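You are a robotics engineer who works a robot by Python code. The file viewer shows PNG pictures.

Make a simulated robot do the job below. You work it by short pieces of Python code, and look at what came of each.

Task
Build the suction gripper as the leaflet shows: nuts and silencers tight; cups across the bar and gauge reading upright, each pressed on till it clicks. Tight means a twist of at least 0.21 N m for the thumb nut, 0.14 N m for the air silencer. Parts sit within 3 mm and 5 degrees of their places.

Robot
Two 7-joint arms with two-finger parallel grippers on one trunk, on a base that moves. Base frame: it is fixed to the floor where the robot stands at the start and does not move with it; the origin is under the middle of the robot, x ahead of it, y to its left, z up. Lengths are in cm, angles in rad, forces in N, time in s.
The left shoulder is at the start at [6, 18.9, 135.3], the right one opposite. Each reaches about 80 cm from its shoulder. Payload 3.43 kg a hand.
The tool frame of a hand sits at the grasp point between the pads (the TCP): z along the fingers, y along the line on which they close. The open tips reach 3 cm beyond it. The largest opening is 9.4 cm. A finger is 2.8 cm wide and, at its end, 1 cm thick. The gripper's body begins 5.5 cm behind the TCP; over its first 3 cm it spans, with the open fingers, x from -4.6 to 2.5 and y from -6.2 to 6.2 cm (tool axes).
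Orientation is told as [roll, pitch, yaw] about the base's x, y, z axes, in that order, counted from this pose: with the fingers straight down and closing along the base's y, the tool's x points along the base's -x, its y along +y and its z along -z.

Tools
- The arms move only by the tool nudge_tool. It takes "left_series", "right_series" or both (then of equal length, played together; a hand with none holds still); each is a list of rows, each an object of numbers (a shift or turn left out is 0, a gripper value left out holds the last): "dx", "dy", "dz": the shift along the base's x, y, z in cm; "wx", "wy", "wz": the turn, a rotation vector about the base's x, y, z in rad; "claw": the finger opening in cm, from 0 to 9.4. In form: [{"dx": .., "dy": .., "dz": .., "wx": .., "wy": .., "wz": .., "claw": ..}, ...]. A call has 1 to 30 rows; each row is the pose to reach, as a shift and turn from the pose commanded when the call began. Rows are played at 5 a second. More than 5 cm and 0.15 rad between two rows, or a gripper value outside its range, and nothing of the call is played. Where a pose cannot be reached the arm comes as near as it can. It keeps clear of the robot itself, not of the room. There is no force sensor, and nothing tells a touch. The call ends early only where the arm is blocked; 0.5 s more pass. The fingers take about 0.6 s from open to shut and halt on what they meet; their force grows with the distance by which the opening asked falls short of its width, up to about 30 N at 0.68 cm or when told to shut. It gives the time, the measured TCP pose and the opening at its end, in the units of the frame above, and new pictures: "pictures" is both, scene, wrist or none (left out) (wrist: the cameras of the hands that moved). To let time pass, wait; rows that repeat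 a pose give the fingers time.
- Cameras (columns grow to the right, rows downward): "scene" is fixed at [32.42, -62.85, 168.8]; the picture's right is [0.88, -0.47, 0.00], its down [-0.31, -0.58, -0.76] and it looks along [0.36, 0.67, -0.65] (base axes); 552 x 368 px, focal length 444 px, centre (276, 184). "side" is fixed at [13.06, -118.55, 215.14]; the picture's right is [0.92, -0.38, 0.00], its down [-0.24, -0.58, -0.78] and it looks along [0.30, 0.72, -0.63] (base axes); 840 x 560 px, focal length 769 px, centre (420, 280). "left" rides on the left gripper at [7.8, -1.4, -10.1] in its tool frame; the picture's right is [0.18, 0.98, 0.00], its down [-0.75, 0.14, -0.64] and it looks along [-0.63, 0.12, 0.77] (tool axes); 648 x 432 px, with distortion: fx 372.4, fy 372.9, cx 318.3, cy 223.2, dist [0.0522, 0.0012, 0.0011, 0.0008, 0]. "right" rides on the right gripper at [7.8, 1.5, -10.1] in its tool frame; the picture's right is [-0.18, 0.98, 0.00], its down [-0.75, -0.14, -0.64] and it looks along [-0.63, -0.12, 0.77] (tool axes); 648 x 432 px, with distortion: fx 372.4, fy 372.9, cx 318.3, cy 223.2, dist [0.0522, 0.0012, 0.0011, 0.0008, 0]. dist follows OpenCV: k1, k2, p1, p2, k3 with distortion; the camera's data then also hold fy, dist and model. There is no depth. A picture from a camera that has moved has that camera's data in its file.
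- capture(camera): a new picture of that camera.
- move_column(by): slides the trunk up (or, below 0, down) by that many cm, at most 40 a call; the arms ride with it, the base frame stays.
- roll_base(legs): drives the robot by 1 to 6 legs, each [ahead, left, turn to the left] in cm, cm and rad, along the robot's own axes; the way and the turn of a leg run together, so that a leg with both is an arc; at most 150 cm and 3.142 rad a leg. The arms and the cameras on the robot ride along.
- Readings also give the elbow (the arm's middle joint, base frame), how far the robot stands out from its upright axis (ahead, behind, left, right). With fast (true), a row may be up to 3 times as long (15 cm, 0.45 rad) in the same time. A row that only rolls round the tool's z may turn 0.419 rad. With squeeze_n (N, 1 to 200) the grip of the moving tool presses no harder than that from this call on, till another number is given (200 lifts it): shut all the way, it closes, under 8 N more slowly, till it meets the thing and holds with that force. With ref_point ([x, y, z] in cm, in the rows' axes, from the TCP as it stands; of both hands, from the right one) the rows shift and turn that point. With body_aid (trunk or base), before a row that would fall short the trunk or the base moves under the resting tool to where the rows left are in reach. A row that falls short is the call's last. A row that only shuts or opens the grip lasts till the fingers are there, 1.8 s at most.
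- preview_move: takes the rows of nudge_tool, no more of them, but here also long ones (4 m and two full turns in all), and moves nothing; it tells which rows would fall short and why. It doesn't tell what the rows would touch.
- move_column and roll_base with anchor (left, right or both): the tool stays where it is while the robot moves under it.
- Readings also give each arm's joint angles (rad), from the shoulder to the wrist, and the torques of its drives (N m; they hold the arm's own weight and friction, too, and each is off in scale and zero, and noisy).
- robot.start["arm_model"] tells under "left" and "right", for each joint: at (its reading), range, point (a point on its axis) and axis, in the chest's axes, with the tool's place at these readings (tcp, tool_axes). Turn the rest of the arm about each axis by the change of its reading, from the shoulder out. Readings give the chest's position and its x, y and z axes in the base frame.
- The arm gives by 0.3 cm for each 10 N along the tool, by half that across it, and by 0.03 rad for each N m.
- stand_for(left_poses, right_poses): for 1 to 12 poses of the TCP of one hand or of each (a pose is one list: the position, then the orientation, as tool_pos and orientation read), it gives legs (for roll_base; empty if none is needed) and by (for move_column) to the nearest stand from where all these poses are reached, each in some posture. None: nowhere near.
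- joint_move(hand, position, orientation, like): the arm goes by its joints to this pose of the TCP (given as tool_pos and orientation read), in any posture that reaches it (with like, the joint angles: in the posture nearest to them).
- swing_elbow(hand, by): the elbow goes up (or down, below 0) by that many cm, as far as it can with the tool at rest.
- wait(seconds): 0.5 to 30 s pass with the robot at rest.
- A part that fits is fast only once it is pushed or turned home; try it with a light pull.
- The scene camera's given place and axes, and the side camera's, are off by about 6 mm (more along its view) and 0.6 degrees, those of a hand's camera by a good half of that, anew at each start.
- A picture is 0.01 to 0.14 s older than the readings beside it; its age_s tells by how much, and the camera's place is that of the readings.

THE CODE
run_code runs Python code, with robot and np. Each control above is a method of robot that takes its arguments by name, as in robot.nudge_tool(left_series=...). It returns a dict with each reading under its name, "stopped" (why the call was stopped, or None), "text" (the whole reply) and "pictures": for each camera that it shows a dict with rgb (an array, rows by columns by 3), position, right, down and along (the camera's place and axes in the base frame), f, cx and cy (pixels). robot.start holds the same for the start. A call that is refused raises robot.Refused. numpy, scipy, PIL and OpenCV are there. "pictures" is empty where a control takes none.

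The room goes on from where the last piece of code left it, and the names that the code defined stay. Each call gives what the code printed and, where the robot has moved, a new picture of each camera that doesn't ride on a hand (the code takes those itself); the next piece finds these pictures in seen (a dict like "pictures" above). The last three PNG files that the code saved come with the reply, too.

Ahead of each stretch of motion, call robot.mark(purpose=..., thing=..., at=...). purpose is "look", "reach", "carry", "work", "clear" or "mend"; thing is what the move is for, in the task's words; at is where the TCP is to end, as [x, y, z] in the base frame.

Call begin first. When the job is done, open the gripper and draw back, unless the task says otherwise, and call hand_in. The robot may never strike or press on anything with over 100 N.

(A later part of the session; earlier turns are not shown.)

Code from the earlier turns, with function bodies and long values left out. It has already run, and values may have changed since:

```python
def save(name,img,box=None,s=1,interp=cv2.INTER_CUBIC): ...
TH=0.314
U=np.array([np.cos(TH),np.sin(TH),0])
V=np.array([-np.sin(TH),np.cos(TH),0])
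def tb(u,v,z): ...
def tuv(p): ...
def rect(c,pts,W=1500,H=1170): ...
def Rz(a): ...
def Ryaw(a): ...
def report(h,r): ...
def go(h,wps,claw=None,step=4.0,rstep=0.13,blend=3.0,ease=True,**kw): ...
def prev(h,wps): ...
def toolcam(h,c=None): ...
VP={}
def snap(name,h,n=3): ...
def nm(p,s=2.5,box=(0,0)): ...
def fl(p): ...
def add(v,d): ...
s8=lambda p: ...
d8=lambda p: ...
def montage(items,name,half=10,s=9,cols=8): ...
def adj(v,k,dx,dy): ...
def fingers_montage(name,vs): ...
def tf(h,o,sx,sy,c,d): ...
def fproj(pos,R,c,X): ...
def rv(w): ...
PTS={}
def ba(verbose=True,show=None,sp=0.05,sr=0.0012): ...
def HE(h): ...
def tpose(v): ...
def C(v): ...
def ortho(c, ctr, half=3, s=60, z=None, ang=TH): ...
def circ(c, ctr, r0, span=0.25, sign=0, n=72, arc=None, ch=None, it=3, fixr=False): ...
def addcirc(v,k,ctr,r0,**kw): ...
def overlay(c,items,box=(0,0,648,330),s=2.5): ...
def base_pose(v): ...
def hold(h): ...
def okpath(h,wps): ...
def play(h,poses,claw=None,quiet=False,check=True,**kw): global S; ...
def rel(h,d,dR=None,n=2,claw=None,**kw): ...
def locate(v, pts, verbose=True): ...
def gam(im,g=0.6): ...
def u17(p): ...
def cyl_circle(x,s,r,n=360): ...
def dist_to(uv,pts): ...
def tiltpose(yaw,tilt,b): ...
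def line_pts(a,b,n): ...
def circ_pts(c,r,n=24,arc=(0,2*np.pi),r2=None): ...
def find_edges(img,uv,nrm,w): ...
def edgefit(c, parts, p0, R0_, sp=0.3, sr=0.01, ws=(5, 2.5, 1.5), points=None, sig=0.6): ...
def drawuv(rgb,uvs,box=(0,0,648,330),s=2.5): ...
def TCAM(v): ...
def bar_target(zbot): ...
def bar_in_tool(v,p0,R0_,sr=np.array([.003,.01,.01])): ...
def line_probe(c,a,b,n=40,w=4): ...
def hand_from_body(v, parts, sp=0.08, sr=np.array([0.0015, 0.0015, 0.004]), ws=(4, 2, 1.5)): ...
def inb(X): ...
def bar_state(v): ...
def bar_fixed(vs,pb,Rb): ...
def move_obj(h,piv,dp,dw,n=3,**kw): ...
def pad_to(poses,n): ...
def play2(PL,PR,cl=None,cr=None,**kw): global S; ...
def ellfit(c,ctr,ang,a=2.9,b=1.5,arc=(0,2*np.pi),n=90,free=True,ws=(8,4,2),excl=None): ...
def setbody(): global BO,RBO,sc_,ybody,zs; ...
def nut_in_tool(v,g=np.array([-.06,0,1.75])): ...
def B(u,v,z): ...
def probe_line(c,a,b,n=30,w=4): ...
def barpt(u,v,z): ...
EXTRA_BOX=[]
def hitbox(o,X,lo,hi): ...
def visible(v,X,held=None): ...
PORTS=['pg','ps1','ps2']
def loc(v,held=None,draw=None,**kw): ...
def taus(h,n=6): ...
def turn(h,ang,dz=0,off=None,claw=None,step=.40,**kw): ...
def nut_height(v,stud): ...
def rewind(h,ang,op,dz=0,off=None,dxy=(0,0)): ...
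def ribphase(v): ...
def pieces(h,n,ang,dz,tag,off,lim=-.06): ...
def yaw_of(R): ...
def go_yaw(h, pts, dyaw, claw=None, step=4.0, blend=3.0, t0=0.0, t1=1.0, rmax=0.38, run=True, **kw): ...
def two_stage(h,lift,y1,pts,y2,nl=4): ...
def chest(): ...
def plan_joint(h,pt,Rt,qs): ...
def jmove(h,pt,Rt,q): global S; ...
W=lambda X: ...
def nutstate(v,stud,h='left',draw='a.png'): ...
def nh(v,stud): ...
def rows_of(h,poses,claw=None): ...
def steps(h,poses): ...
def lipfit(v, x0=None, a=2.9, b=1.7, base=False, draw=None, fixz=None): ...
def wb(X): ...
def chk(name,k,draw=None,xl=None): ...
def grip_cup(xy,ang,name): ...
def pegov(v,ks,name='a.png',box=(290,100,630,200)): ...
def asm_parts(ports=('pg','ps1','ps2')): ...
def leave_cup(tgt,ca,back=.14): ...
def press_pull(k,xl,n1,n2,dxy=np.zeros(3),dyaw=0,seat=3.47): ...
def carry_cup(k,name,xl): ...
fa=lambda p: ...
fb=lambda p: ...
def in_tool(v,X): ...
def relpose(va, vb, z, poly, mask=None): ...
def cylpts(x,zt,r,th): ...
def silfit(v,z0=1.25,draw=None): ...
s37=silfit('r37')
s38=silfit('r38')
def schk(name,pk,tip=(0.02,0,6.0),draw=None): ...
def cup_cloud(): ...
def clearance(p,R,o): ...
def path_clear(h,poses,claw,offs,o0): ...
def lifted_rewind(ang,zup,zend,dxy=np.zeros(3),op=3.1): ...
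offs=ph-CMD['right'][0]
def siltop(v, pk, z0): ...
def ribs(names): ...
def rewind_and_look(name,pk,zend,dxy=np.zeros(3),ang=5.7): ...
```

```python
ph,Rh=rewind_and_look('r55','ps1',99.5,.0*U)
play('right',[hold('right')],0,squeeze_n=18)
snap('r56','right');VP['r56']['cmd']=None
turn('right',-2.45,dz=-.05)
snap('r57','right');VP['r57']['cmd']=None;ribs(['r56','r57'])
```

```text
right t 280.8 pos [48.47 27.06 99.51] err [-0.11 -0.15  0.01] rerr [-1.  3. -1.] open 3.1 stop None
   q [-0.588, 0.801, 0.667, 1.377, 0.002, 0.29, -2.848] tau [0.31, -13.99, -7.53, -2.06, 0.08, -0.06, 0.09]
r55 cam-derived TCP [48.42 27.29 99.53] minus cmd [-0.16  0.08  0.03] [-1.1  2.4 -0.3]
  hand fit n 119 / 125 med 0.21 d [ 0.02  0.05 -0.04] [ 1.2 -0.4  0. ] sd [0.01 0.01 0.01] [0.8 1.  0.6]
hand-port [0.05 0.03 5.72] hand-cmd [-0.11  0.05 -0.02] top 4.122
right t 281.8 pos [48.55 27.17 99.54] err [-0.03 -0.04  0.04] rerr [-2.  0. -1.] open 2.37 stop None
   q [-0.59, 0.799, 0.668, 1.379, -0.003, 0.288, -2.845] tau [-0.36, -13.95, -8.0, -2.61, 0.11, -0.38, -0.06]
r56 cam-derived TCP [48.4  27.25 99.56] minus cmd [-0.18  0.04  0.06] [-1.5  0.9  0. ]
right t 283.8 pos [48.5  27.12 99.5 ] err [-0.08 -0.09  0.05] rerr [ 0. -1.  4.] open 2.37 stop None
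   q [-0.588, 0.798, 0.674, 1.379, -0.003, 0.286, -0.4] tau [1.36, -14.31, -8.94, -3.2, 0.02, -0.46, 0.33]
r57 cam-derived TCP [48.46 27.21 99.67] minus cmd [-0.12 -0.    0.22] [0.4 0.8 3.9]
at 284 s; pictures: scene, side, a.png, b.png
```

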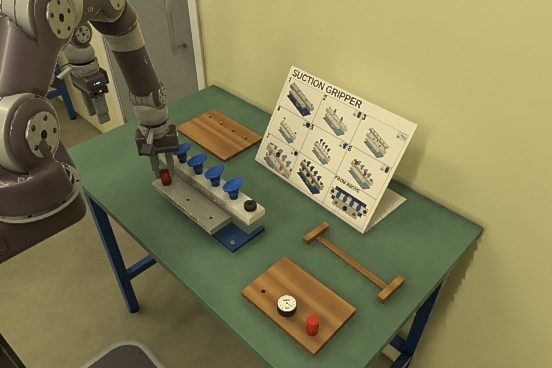

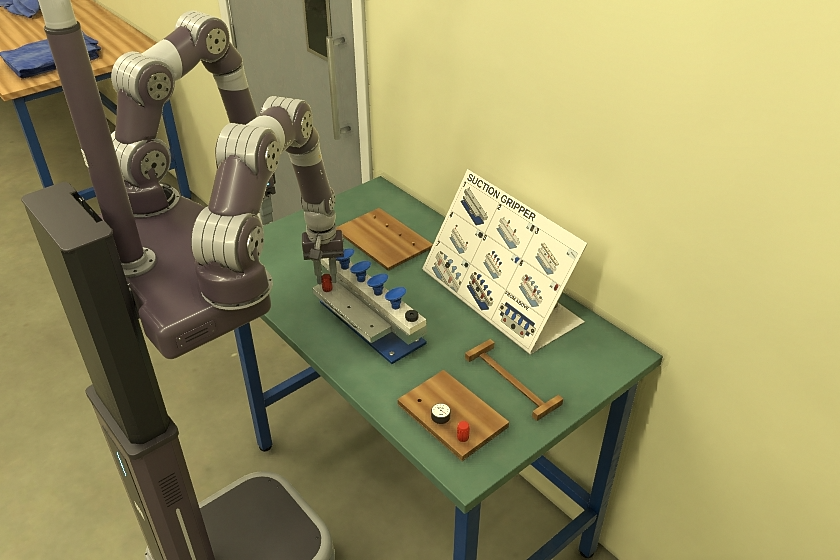

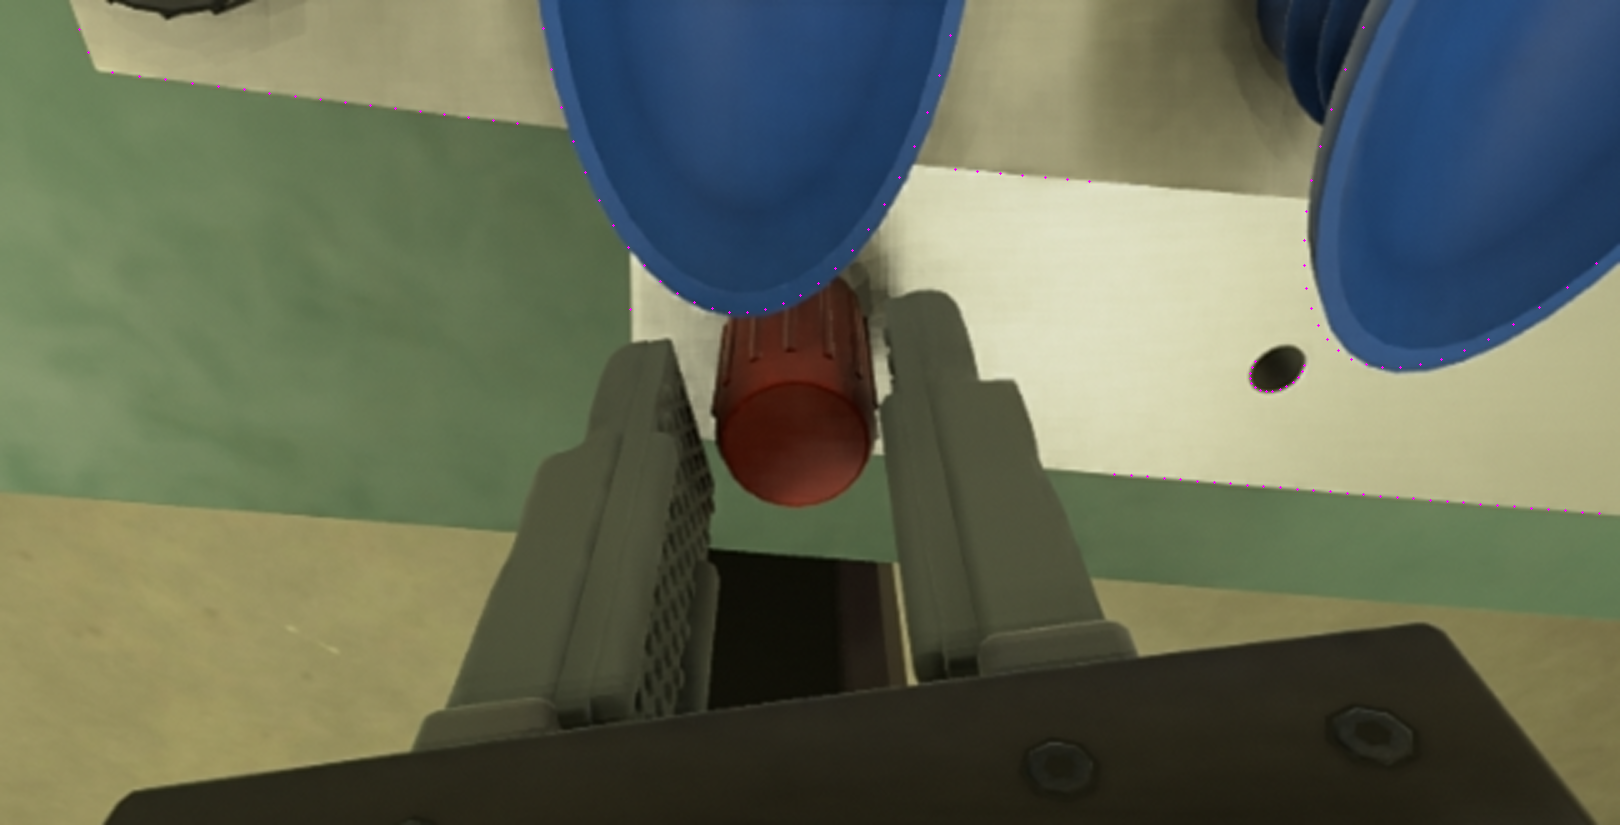

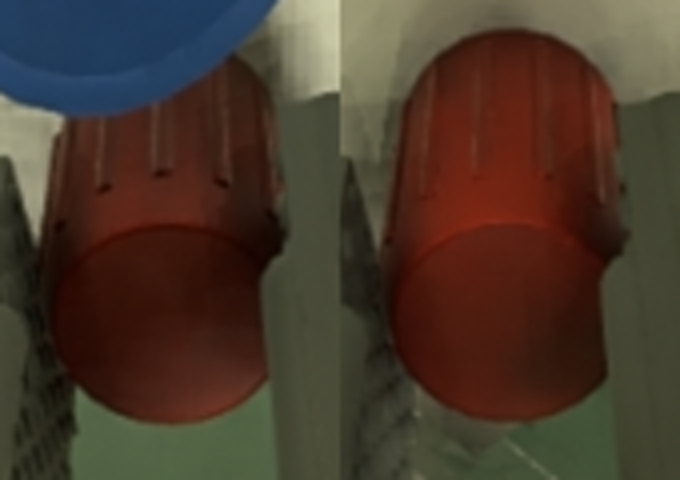

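```python
turn('right',-.25)
snap('r58','right');VP['r58']['cmd']=None;ribs(['r56','r57','r58'])
```

```text
right t 284.4 pos [48.42 27.07 99.65] err [-0.16 -0.14  0.2 ] rerr [1. 0. 5.] open 2.38 stop None
   q [-0.588, 0.794, 0.675, 1.379, 0.003, 0.283, -0.157] tau [1.42, -14.15, -8.76, -3.51, -0.04, -0.47, 0.26]
r58 cam-derived TCP [48.52 27.2  99.4 ] minus cmd [-0.06 -0.01 -0.05] [1.9 0.2 5.9]
at 284 s; pictures: scene, side, b.png
```

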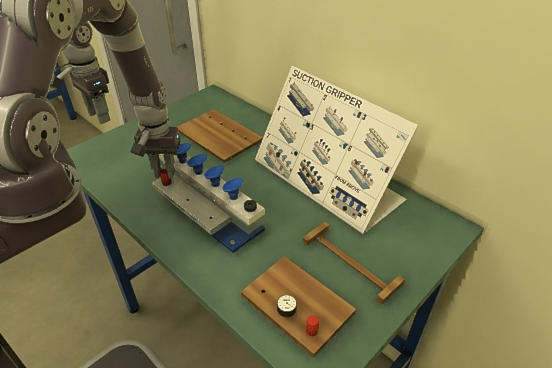

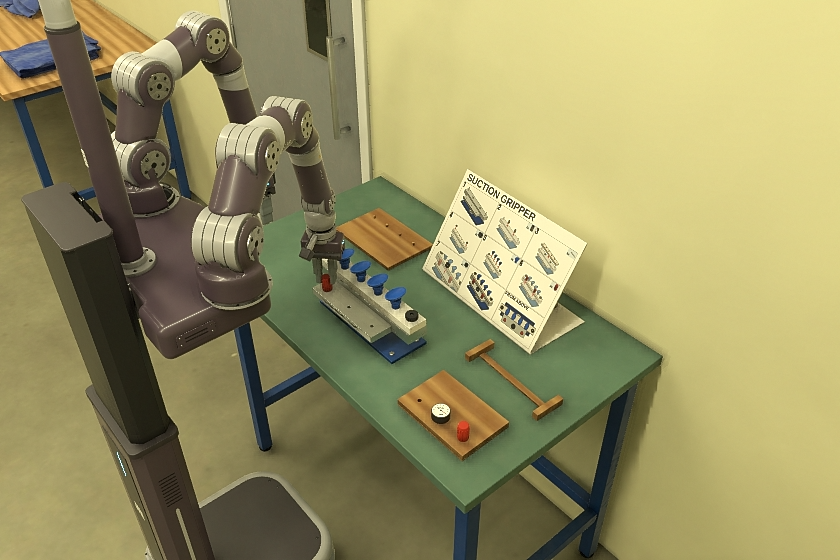

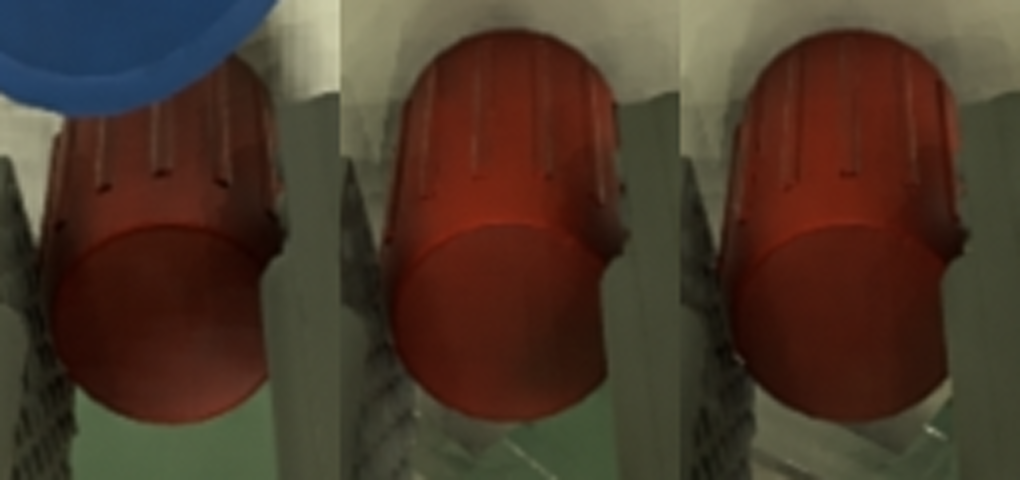

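```python
p,R=hold('right')
robot.mark(purpose='clear',thing='air silencer',at=[float(a) for a in np.r_[p[:2],101.6]])
P=[(p,R),(p+[0,0,.3],R),(p+[0,0,1.3],R),(p+[0,0,2.2]-U*.3,R)]
print(path_clear('right',P,3.2,offs,2.4))
play('right',P,3.2)
EXTRA_BOX.append(([-7.8,7.6,-1.3],[-5,10.4,3.0]));PORTS[:]=['pg','ps2']
s2=np.array([62.33,-23.22,90.83]);p,R=hold('right');tg=np.r_[s2[:2],95.6]
poses=go_yaw('right',[tb(9.8,4,102.6),tb(9.8,-25,101.8),tg+V*2+[0,0,2.5],tg],TH+1.9-yaw_of(R),step=4.5,blend=3,t0=.05,t1=.92,run=False)
print(steps('right',poses),min(path_clear('right',poses,4.0,offs,3.2)))
robot.mark(purpose='reach',thing='air silencer',at=[float(a) for a in np.r_[s2[:2],92.05]])
play('right',poses,[3.2,3.5]+[4.0]*(len(poses)-2))
c=snap('r59','right')
ctr,r_,e=circ(C('r59'),s2,1.03,span=.3,sign=-1);print(ctr,r_,e,in_tool('r59',ctr))
save('a.png',overlay(C('r59'),[(ctr,r_,(0,255,255))]))
```

```text
[np.float64(1.5), np.float64(1.5), np.float64(1.49), np.float64(1.55)]
right t 285.8 pos [ 48.07  26.93 101.75] err [-0.22 -0.19  0.1 ] rerr [ 1. -2. -4.] open 3.19 stop None
   q [-0.593, 0.724, 0.675, 1.429, 0.0, 0.304, -0.14] tau [0.22, -12.68, -7.99, -2.42, 0.16, 0.08, -0.05]
[(2.23, 0.018), (4.27, 0.072), (4.26, 0.087), (4.3, 0.098), (4.3, 0.107), (4.3, 0.113), (4.3, 0.115), (4.3, 0.114), (4.28, 0.111), (4.31, 0.104), (4.31, 0.094), (4.37, 0.081), (3.03, 0.058), (1.5, 0.0)] 2.14
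right t 289.6 pos [ 62.04 -23.23  95.62] err [-0.29 -0.01  0.02] rerr [ 4.  1. -3.] open 4.0 stop None
   q [0.794, 1.023, 0.585, 1.15, 0.021, 0.382, -2.719] tau [-0.23, -14.65, -7.98, -2.36, 0.03, -0.03, 0.04]
r59 cam-derived TCP [ 61.99 -23.15  95.48] minus cmd [-0.34  0.07 -0.12] [-0.6  0.4 -3.7]
[ 62.37 -23.22  90.83] 1.0224394368649723 0.006056857804112692 [ 0.18 -0.16  4.74]
at 290 s; pictures: scene, side, a.png
```

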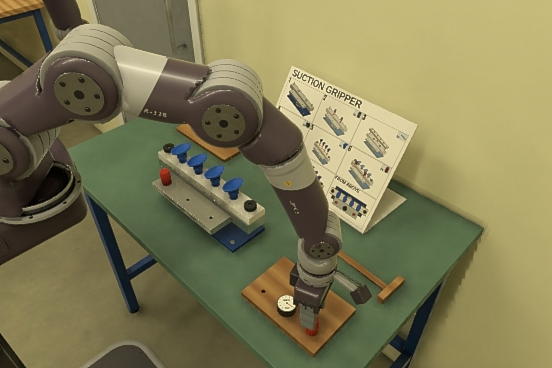

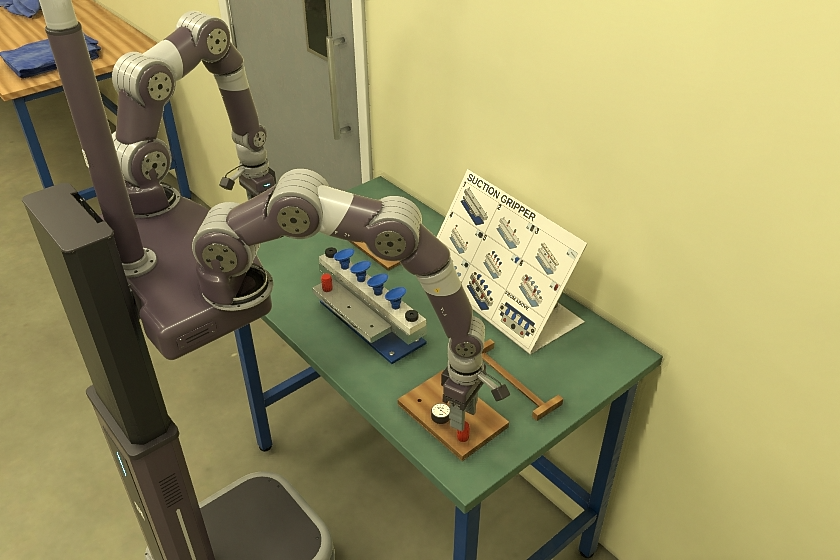

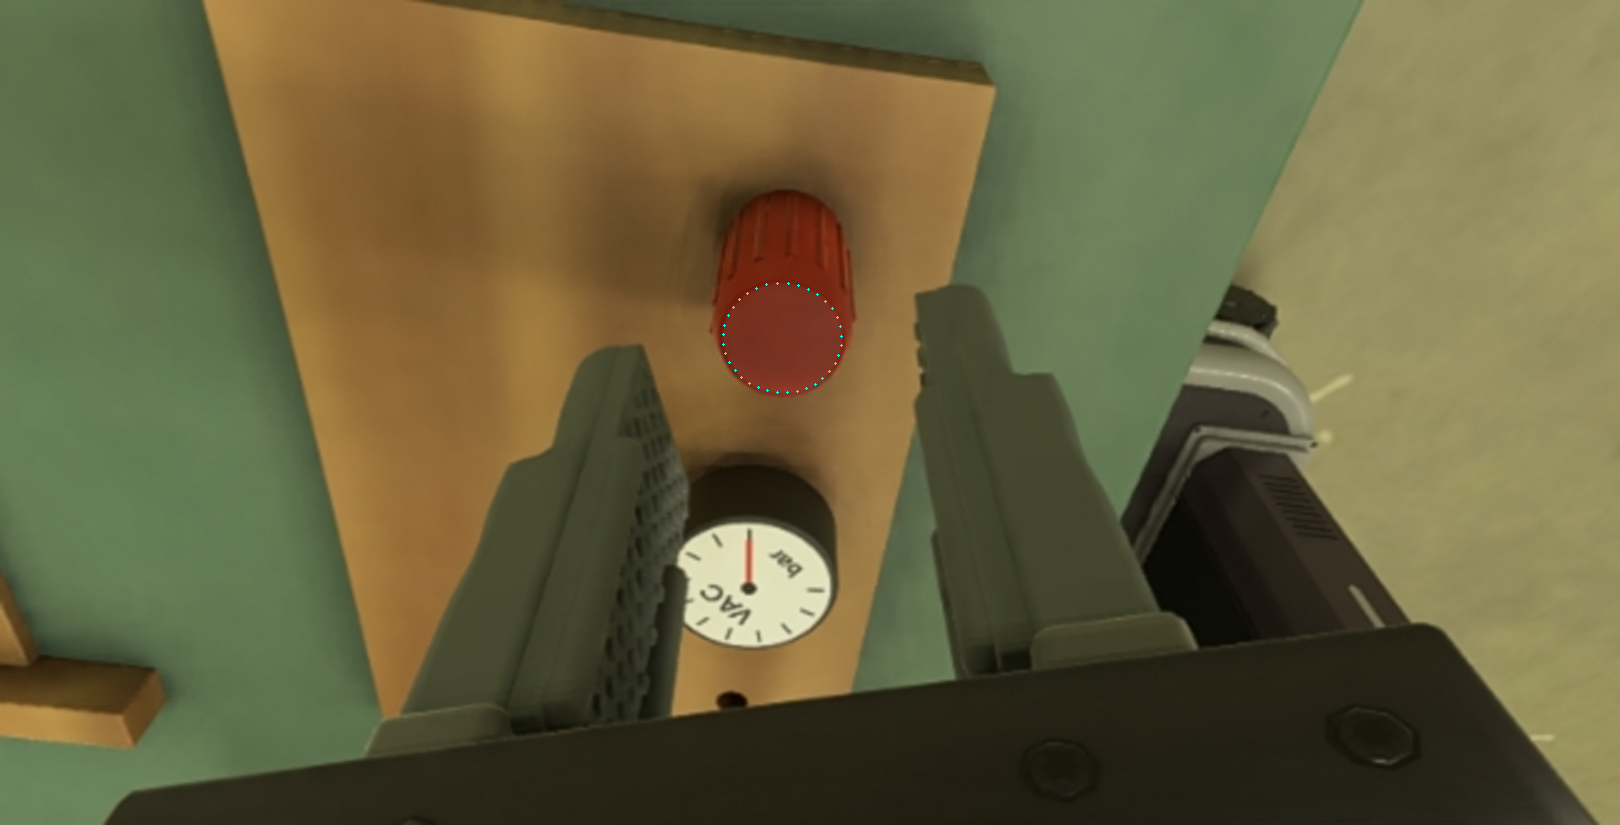

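```python
p,R=hold('right');pv,Rv=tpose('r59');d=(ctr-pv)*[1,1,0]*.85;G=p+d+[0,0,-(4.74-1.25)]
play('right',[(p+(G-p)*np.array([s,s,t]),R) for s,t in((.7,.25),(1,.6),(1,.87),(1,1))],4.0)
c=snap('r60','right');s60=silfit('r60')
if np.abs(s60[:2]).max()<.2:
    play('right',[hold('right')],0,squeeze_n=14)
    c=snap('r61','right');s61=silfit('r61',draw='b.png')
print(s37.ravel(),s38.ravel())
```

```text
right t 291.0 pos [ 62.35 -23.19  92.24] err [-0.19  0.05  0.13] rerr [ 4.  1. -3.] open 4.0 stop None
   q [0.794, 1.152, 0.557, 1.052, 0.023, 0.38, -2.717] tau [-0.02, -14.8, -7.89, -2.41, 0.11, -0.05, -0.04]
r60 cam-derived TCP [ 62.32 -23.26  92.09] minus cmd [-0.22 -0.02 -0.02] [ 1.  1. -5.]
 sil r60 [-0.09  0.04 -0.13  0.01 -0.04  0.06]
right t 292.5 pos [ 62.4  -23.14  92.19] err [-0.14  0.1   0.08] rerr [ 3.  1. -3.] open 2.4 stop None
   q [0.791, 1.155, 0.555, 1.049, 0.017, 0.384, -2.71] tau [-0.4, -14.64, -8.25, -2.92, -0.03, -0.03, 0.08]
r61 cam-derived TCP [ 62.34 -23.14  92.03] minus cmd [-0.2   0.09 -0.08] [ 3.6  2.8 -3.8]
 sil r61 [-0.06  0.02 -0.12 -0.   -0.02  0.03]
[-0.    0.06 -0.04  0.04  0.07  0.07] [ 0.03  0.01 -0.    0.    0.1   0.04]
at 293 s; pictures: scene, side, b.png
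```

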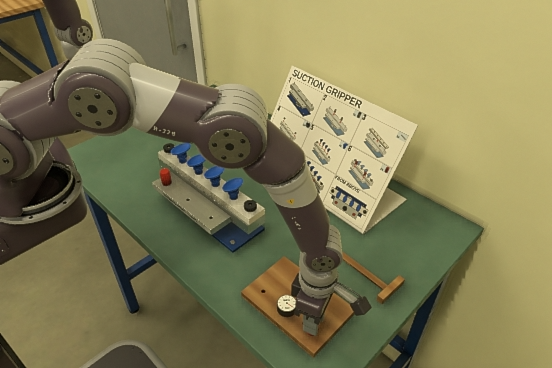

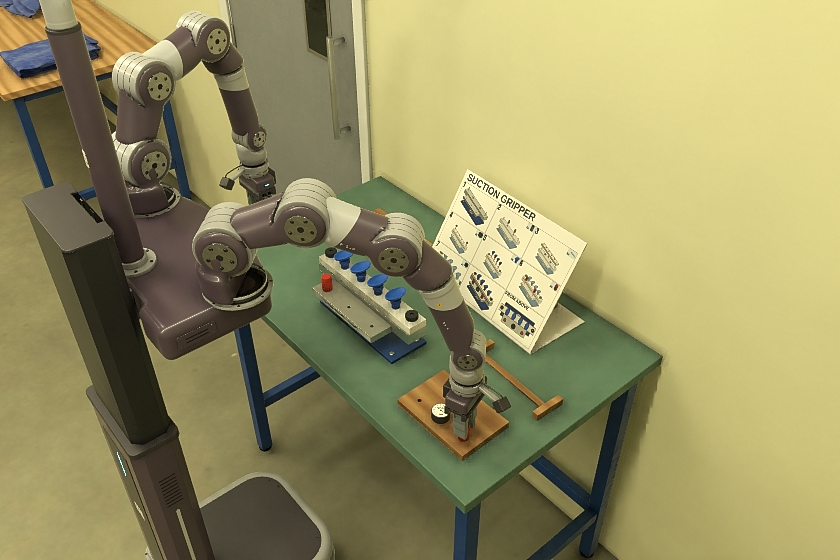

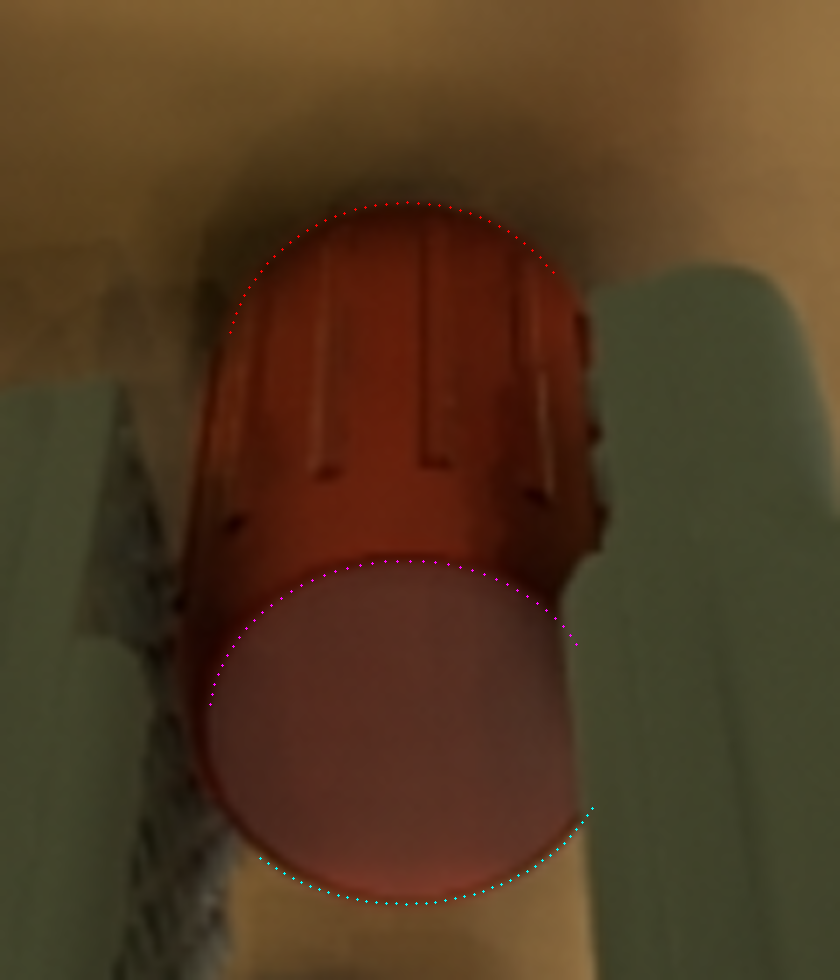

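```python
p,R=hold('right');YS2=TH+.09+2.85;TIP2=(-.08,0,6.0)
hv=np.r_[PTS['ps2'][:2],100.25]+.16*U-.02*V-(Ryaw(YS2)@np.array(TIP2))*[1,1,0]
poses=go_yaw('right',[p+[0,0,5],tb(10.5,-20,101.3),hv+[0,0,1.1],hv],YS2-yaw_of(R),step=3.7,blend=2.5,t0=.1,t1=.95,run=False)
print(steps('right',poses),min(path_clear('right',poses,2.4,offs,2.4)),[np.round(tuv(q[0]),1) for q in poses[-4:]])
dR=rv([.003,-.003,0]);poses=[(q,dR@Rq) if i>=len(poses)-4 else (q,Rq) for i,(q,Rq) in enumerate(poses)]
robot.mark(purpose='carry',thing='air silencer',at=[float(a) for a in np.r_[PTS['ps2'][:2],99.5]])
play('right',poses)
ph,Rh,e=schk('r62','ps2',TIP2,draw='a.png')
```

```text
[(1.8, 0.0), (2.95, 0.044), (3.14, 0.078), (3.51, 0.092), (3.51, 0.103), (3.51, 0.11), (3.51, 0.113), (3.51, 0.112), (3.49, 0.108), (3.52, 0.1), (3.52, 0.088), (2.51, 0.072), (0.95, 0.021)] 1.91 [array([ 11.4, -14.8, 101.3]), array([ 12. , -11.4, 101.3]), array([ 12.5,  -8.9, 101.1]), array([ 12.6,  -8.5, 100.2])]
right t 296.2 pos [ 54.14  10.04 100.17] err [-0.03 -0.05 -0.08] rerr [ 3.  4. -3.] open 2.4 stop None
   q [-0.105, 0.635, 0.803, 1.578, 0.077, 0.115, -2.915] tau [0.07, -11.56, -6.84, -1.35, 0.08, -0.12, 0.09]
r62 cam-derived TCP [ 54.07  10.18 100.15] minus cmd [-0.1   0.08 -0.1 ] [ 5.7  1.9 -2. ]
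  hand fit n 137 / 139 med 0.26 d [-0.08 -0.01 -0.1 ] [-0.9  2.4 -0.1] sd [0.01 0.01 0.01] [1.1 1.  0.8]
 sil r62 [-0.01  0.01 -0.1  -0.   -0.04  0.03]
  tip-port (body) [0.06 0.09 0.31] hand-port [0.11 0.01 6.31] hand-cmd [-0.13  0.05 -0.18] tilt [ 2. 11.]
at 296 s; pictures: scene, side, a.png, b.png
```

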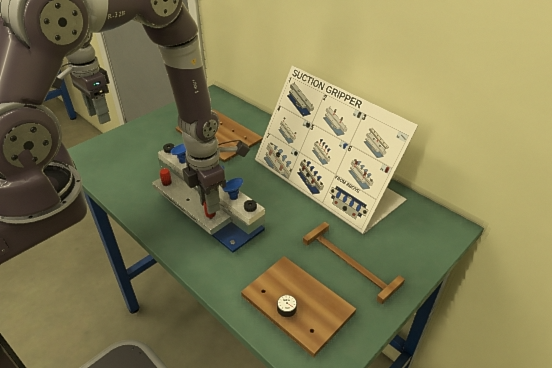

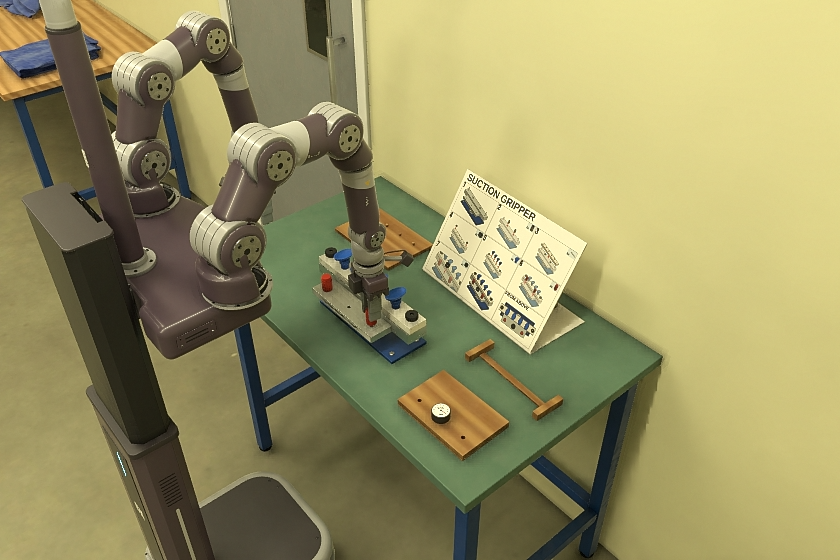

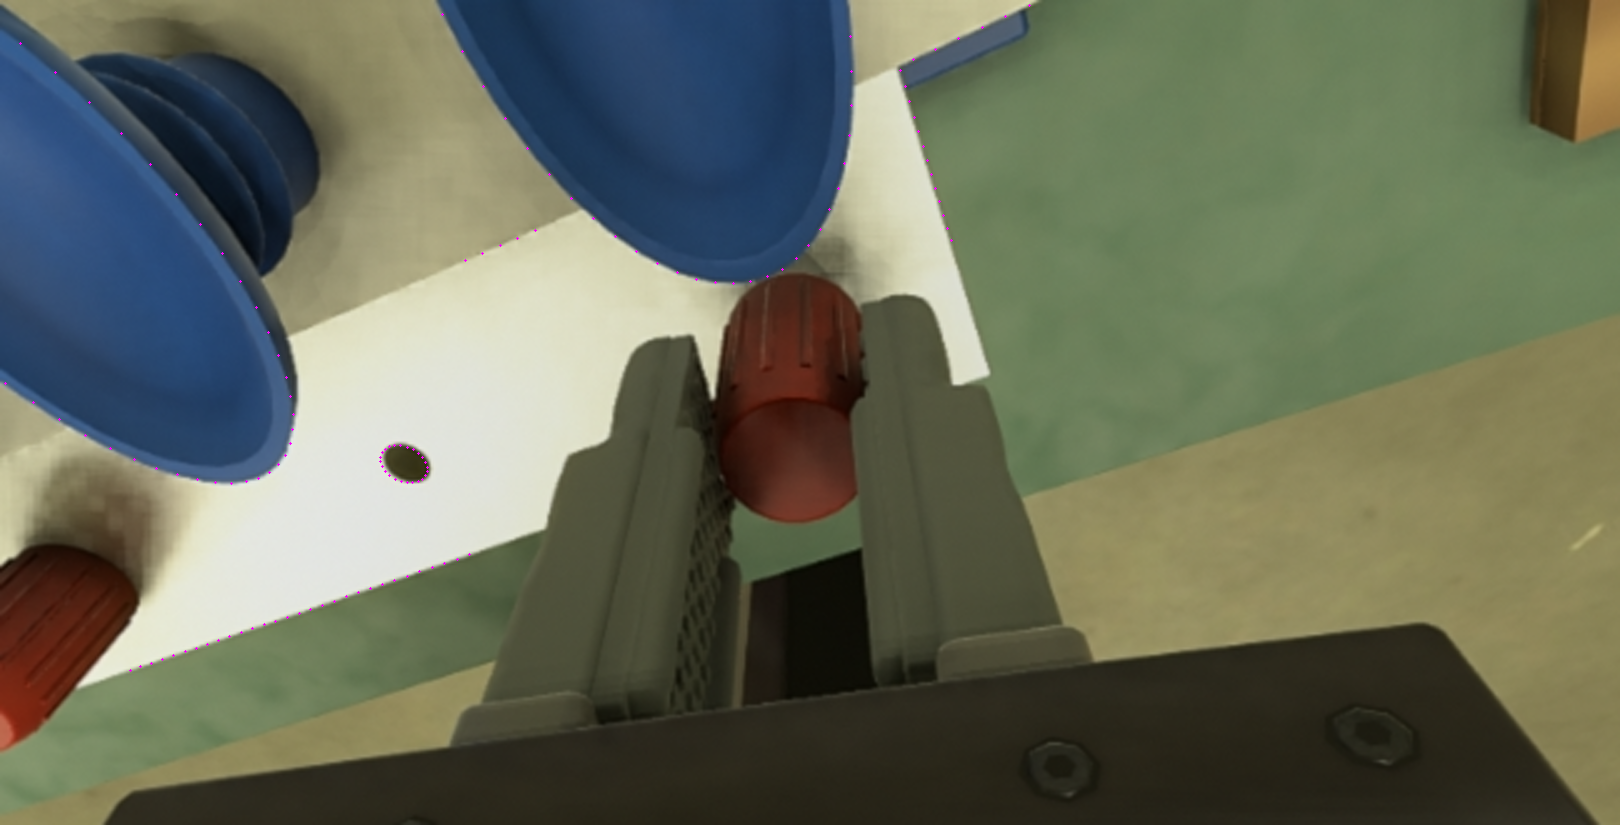

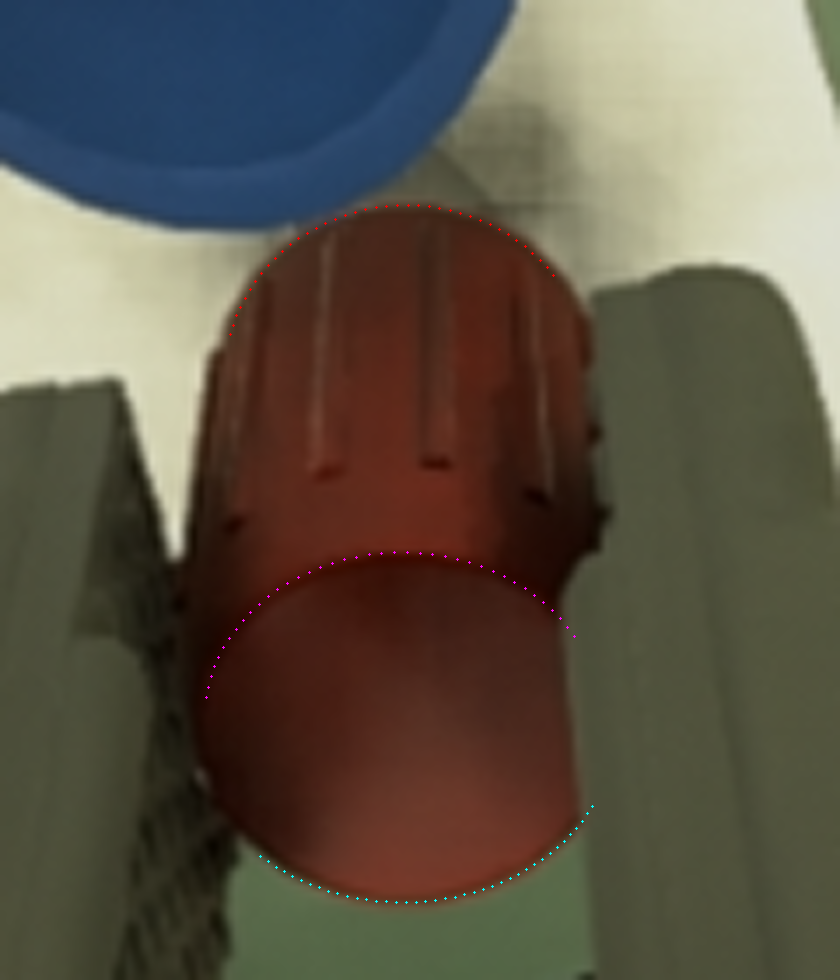

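```python
p,R=hold('right');d=-.02*U;dR=rv([-.007,0.001,0])
play('right',[(p+d+[0,0,-.15],dR@R),(p+d+[0,0,-.36],dR@R)])
ph,Rh,e=schk('r63','ps2',TIP2)
```

```text
right t 296.9 pos [53.95 10.08 99.96] err [-0.2  -0.01  0.07] rerr [-1. -2. -2.] open 2.4 stop None
   q [-0.113, 0.654, 0.785, 1.585, -0.038, 0.108, -2.794] tau [-0.69, -11.83, -6.76, -0.88, 0.21, -0.07, -0.05]
r63 cam-derived TCP [54.05 10.04 99.91] minus cmd [-0.1  -0.05  0.02] [-1.9 -0.4 -2.5]
  hand fit n 125 / 125 med 0.3 d [ 0.04 -0.01 -0.01] [-0.5  0.2 -0. ] sd [0.01 0.01 0.02] [1.1 1.  0.8]
 sil r63 [-0.01  0.02 -0.1  -0.   -0.05  0.03]
  tip-port (body) [ 0.07 -0.04  0.17] hand-port [ 0.11 -0.03  6.17] hand-cmd [-0.11  0.    0.04] tilt [ 7. -1.]
at 297 s; pictures: scene, side, b.png
```

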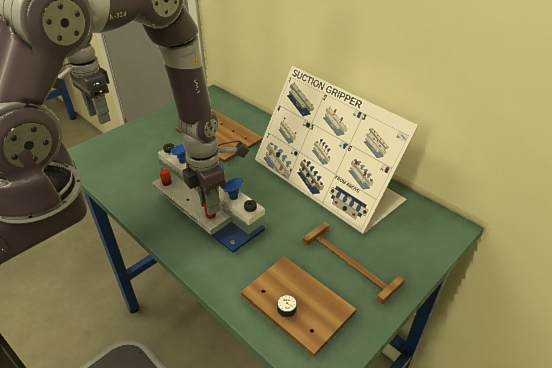

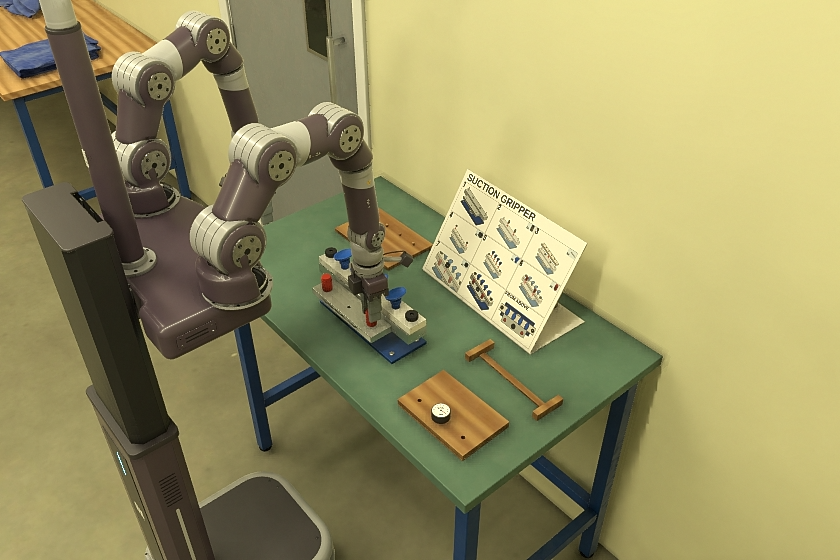

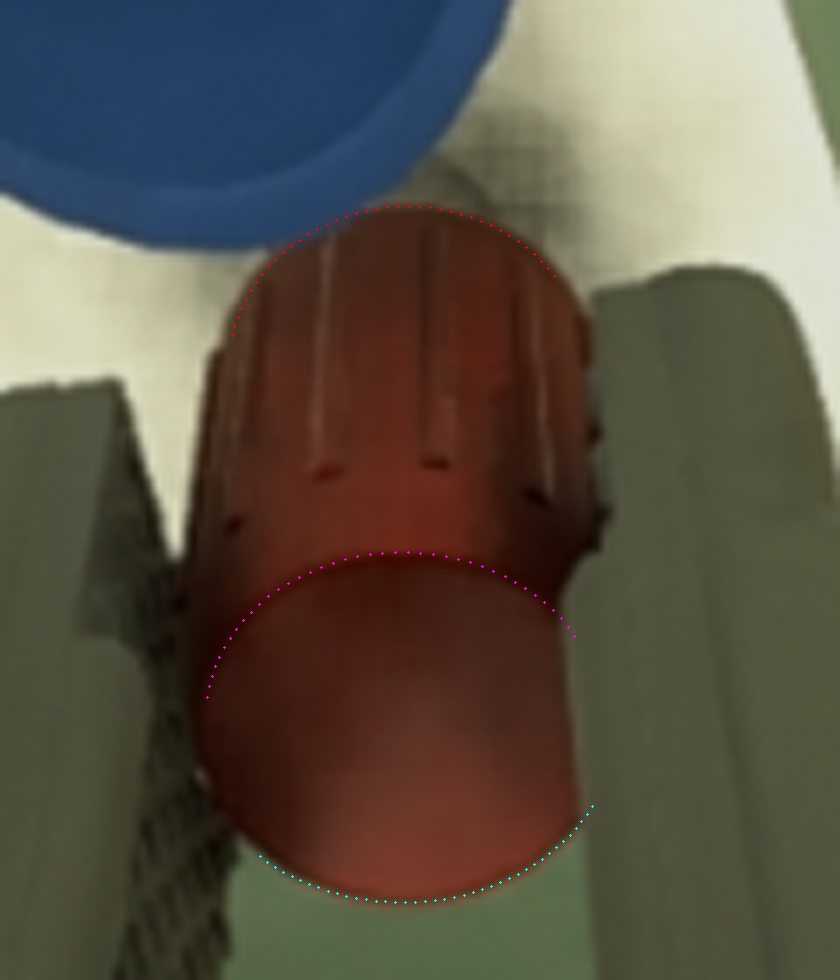

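```python
p,R=hold('right');d=-.03*U+.03*V;dR=rv([0,.004,0])
play('right',[(p+d+[0,0,-.15],dR@R),(p+d+[0,0,-.35],dR@R),(np.r_[(p+d)[:2],99.38],dR@R)])
ph,Rh,e=schk('r64','ps2',TIP2);print(siltop('r64','ps2',98.25))
```

```text
right t 297.8 pos [54.04 10.04 99.56] err [-0.07 -0.07  0.18] rerr [ 0.  3. -2.] open 2.4 stop None
   q [-0.11, 0.674, 0.775, 1.576, 0.016, 0.115, -2.85] tau [-1.95, -10.02, -6.41, -1.9, 0.34, -0.32, -0.06]
r64 cam-derived TCP [53.99 10.1  99.52] minus cmd [-0.12 -0.01  0.14] [ 2.3  2.8 -1.7]
  hand fit n 123 / 124 med 0.12 d [-0.04  0.02 -0.09] [ 4.2  4.1 -2.8] sd [0.01 0.01 0.02] [1.5 1.  0.7]
 sil r64 [ 0.02  0.02 -0.07  0.   -0.11  0.15]
  tip-port (body) [-0.04  0.08 -0.3 ] hand-port [0.05 0.02 5.7 ] hand-cmd [-0.14  0.03  0.07] tilt [-4.  6.]
4.5
at 298 s; pictures: scene, side, b.png
```

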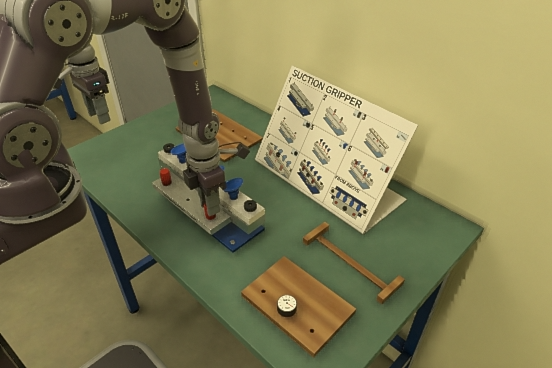

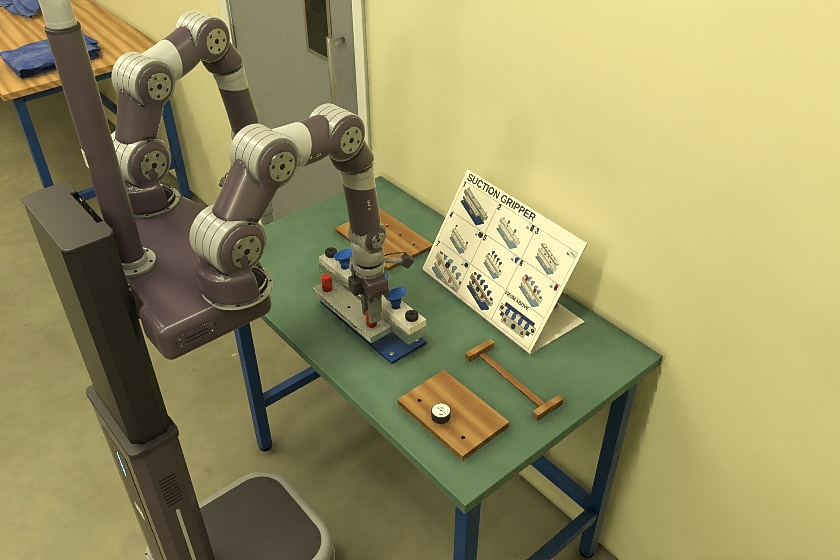

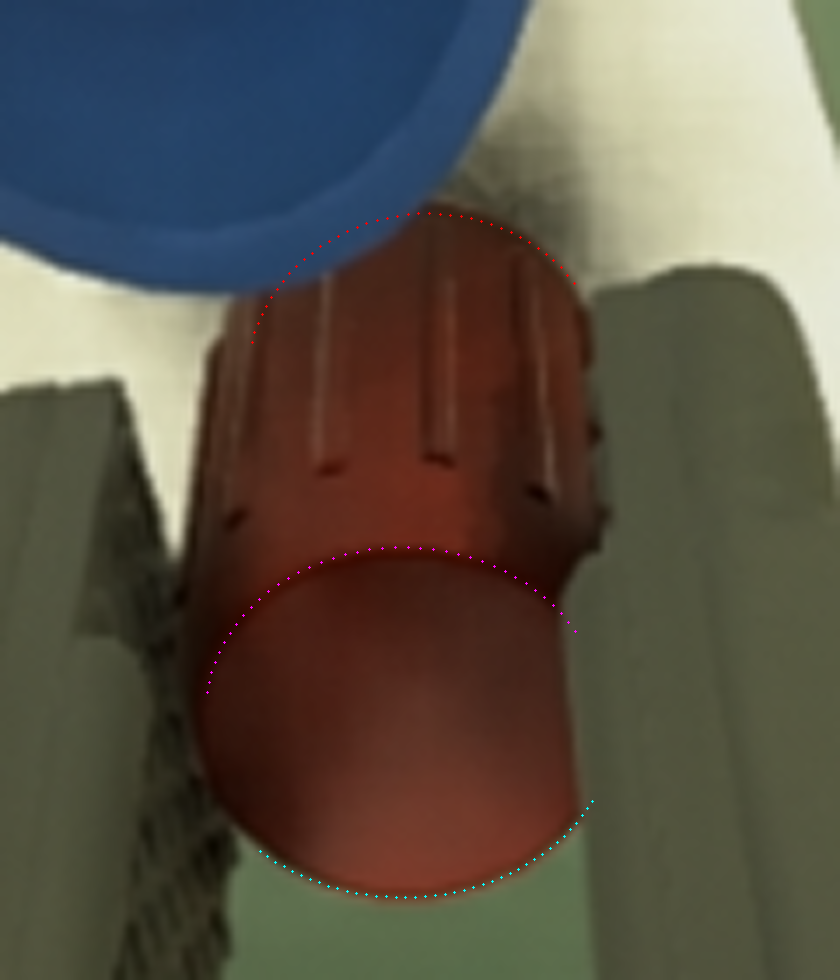

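```python
robot.mark(purpose='work',thing='air silencer',at=[float(a) for a in np.r_[PTS['ps2'][:2],99.5]])
p,R=hold('right');off=np.array([-.06,0,0]);n=15;w=np.ones(n);w[0]=w[-1]=.6;t=np.cumsum(w)/w.sum()
P=[(p+R@off-R@Rz(5.7*s)@off-.04*V*min(1,s*4)+[0,0,-.08*s],R@Rz(5.7*s)) for s in t]
print(min(path_clear('right',P,2.4,offs,2.4)))
play('right',P,squeeze_n=14)
snap('r65','right');VP['r65']['cmd']=None;ribs(['r64','r65'])
p,R=hold('right');dxy=(R@off)*[1,1,0]
ph,Rh=rewind_and_look('r66','ps2',99.8,dxy)
```

```text
0.59
right t 301.3 pos [54.22 10.08 99.55] err [ 0.11 -0.02  0.25] rerr [1. 2. 3.] open 2.4 stop None
   q [-0.108, 0.723, 0.691, 1.637, 0.042, 0.087, 2.817] tau [0.75, -10.11, -5.99, -0.73, 0.14, -0.07, 0.0]
r65 cam-derived TCP [54.02 10.12 99.34] minus cmd [-0.09  0.02  0.04] [3.5 1.  3.6]
right t 305.9 pos [53.99 10.1  99.81] err [-0.08  0.04  0.01] rerr [7. 0. 2.] open 3.09 stop None
   q [-0.106, 0.731, 0.653, 1.677, 0.054, 0.075, -2.897] tau [-0.04, -12.49, -6.61, -0.42, 0.15, -0.09, 0.08]
r66 cam-derived TCP [53.92 10.03 99.72] minus cmd [-0.14 -0.03 -0.08] [4.  1.6 2.5]
  hand fit n 121 / 121 med 0.3 d [ 0.03 -0.06  0.02] [-0.1  1.1  1.3] sd [0.01 0.01 0.02] [1.1 1.1 0.8]
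hand-port [ 0.03 -0.06  6.03] hand-cmd [-0.1  -0.03 -0.02] top 4.432
at 306 s; pictures: scene, side, b.png, a.png
```

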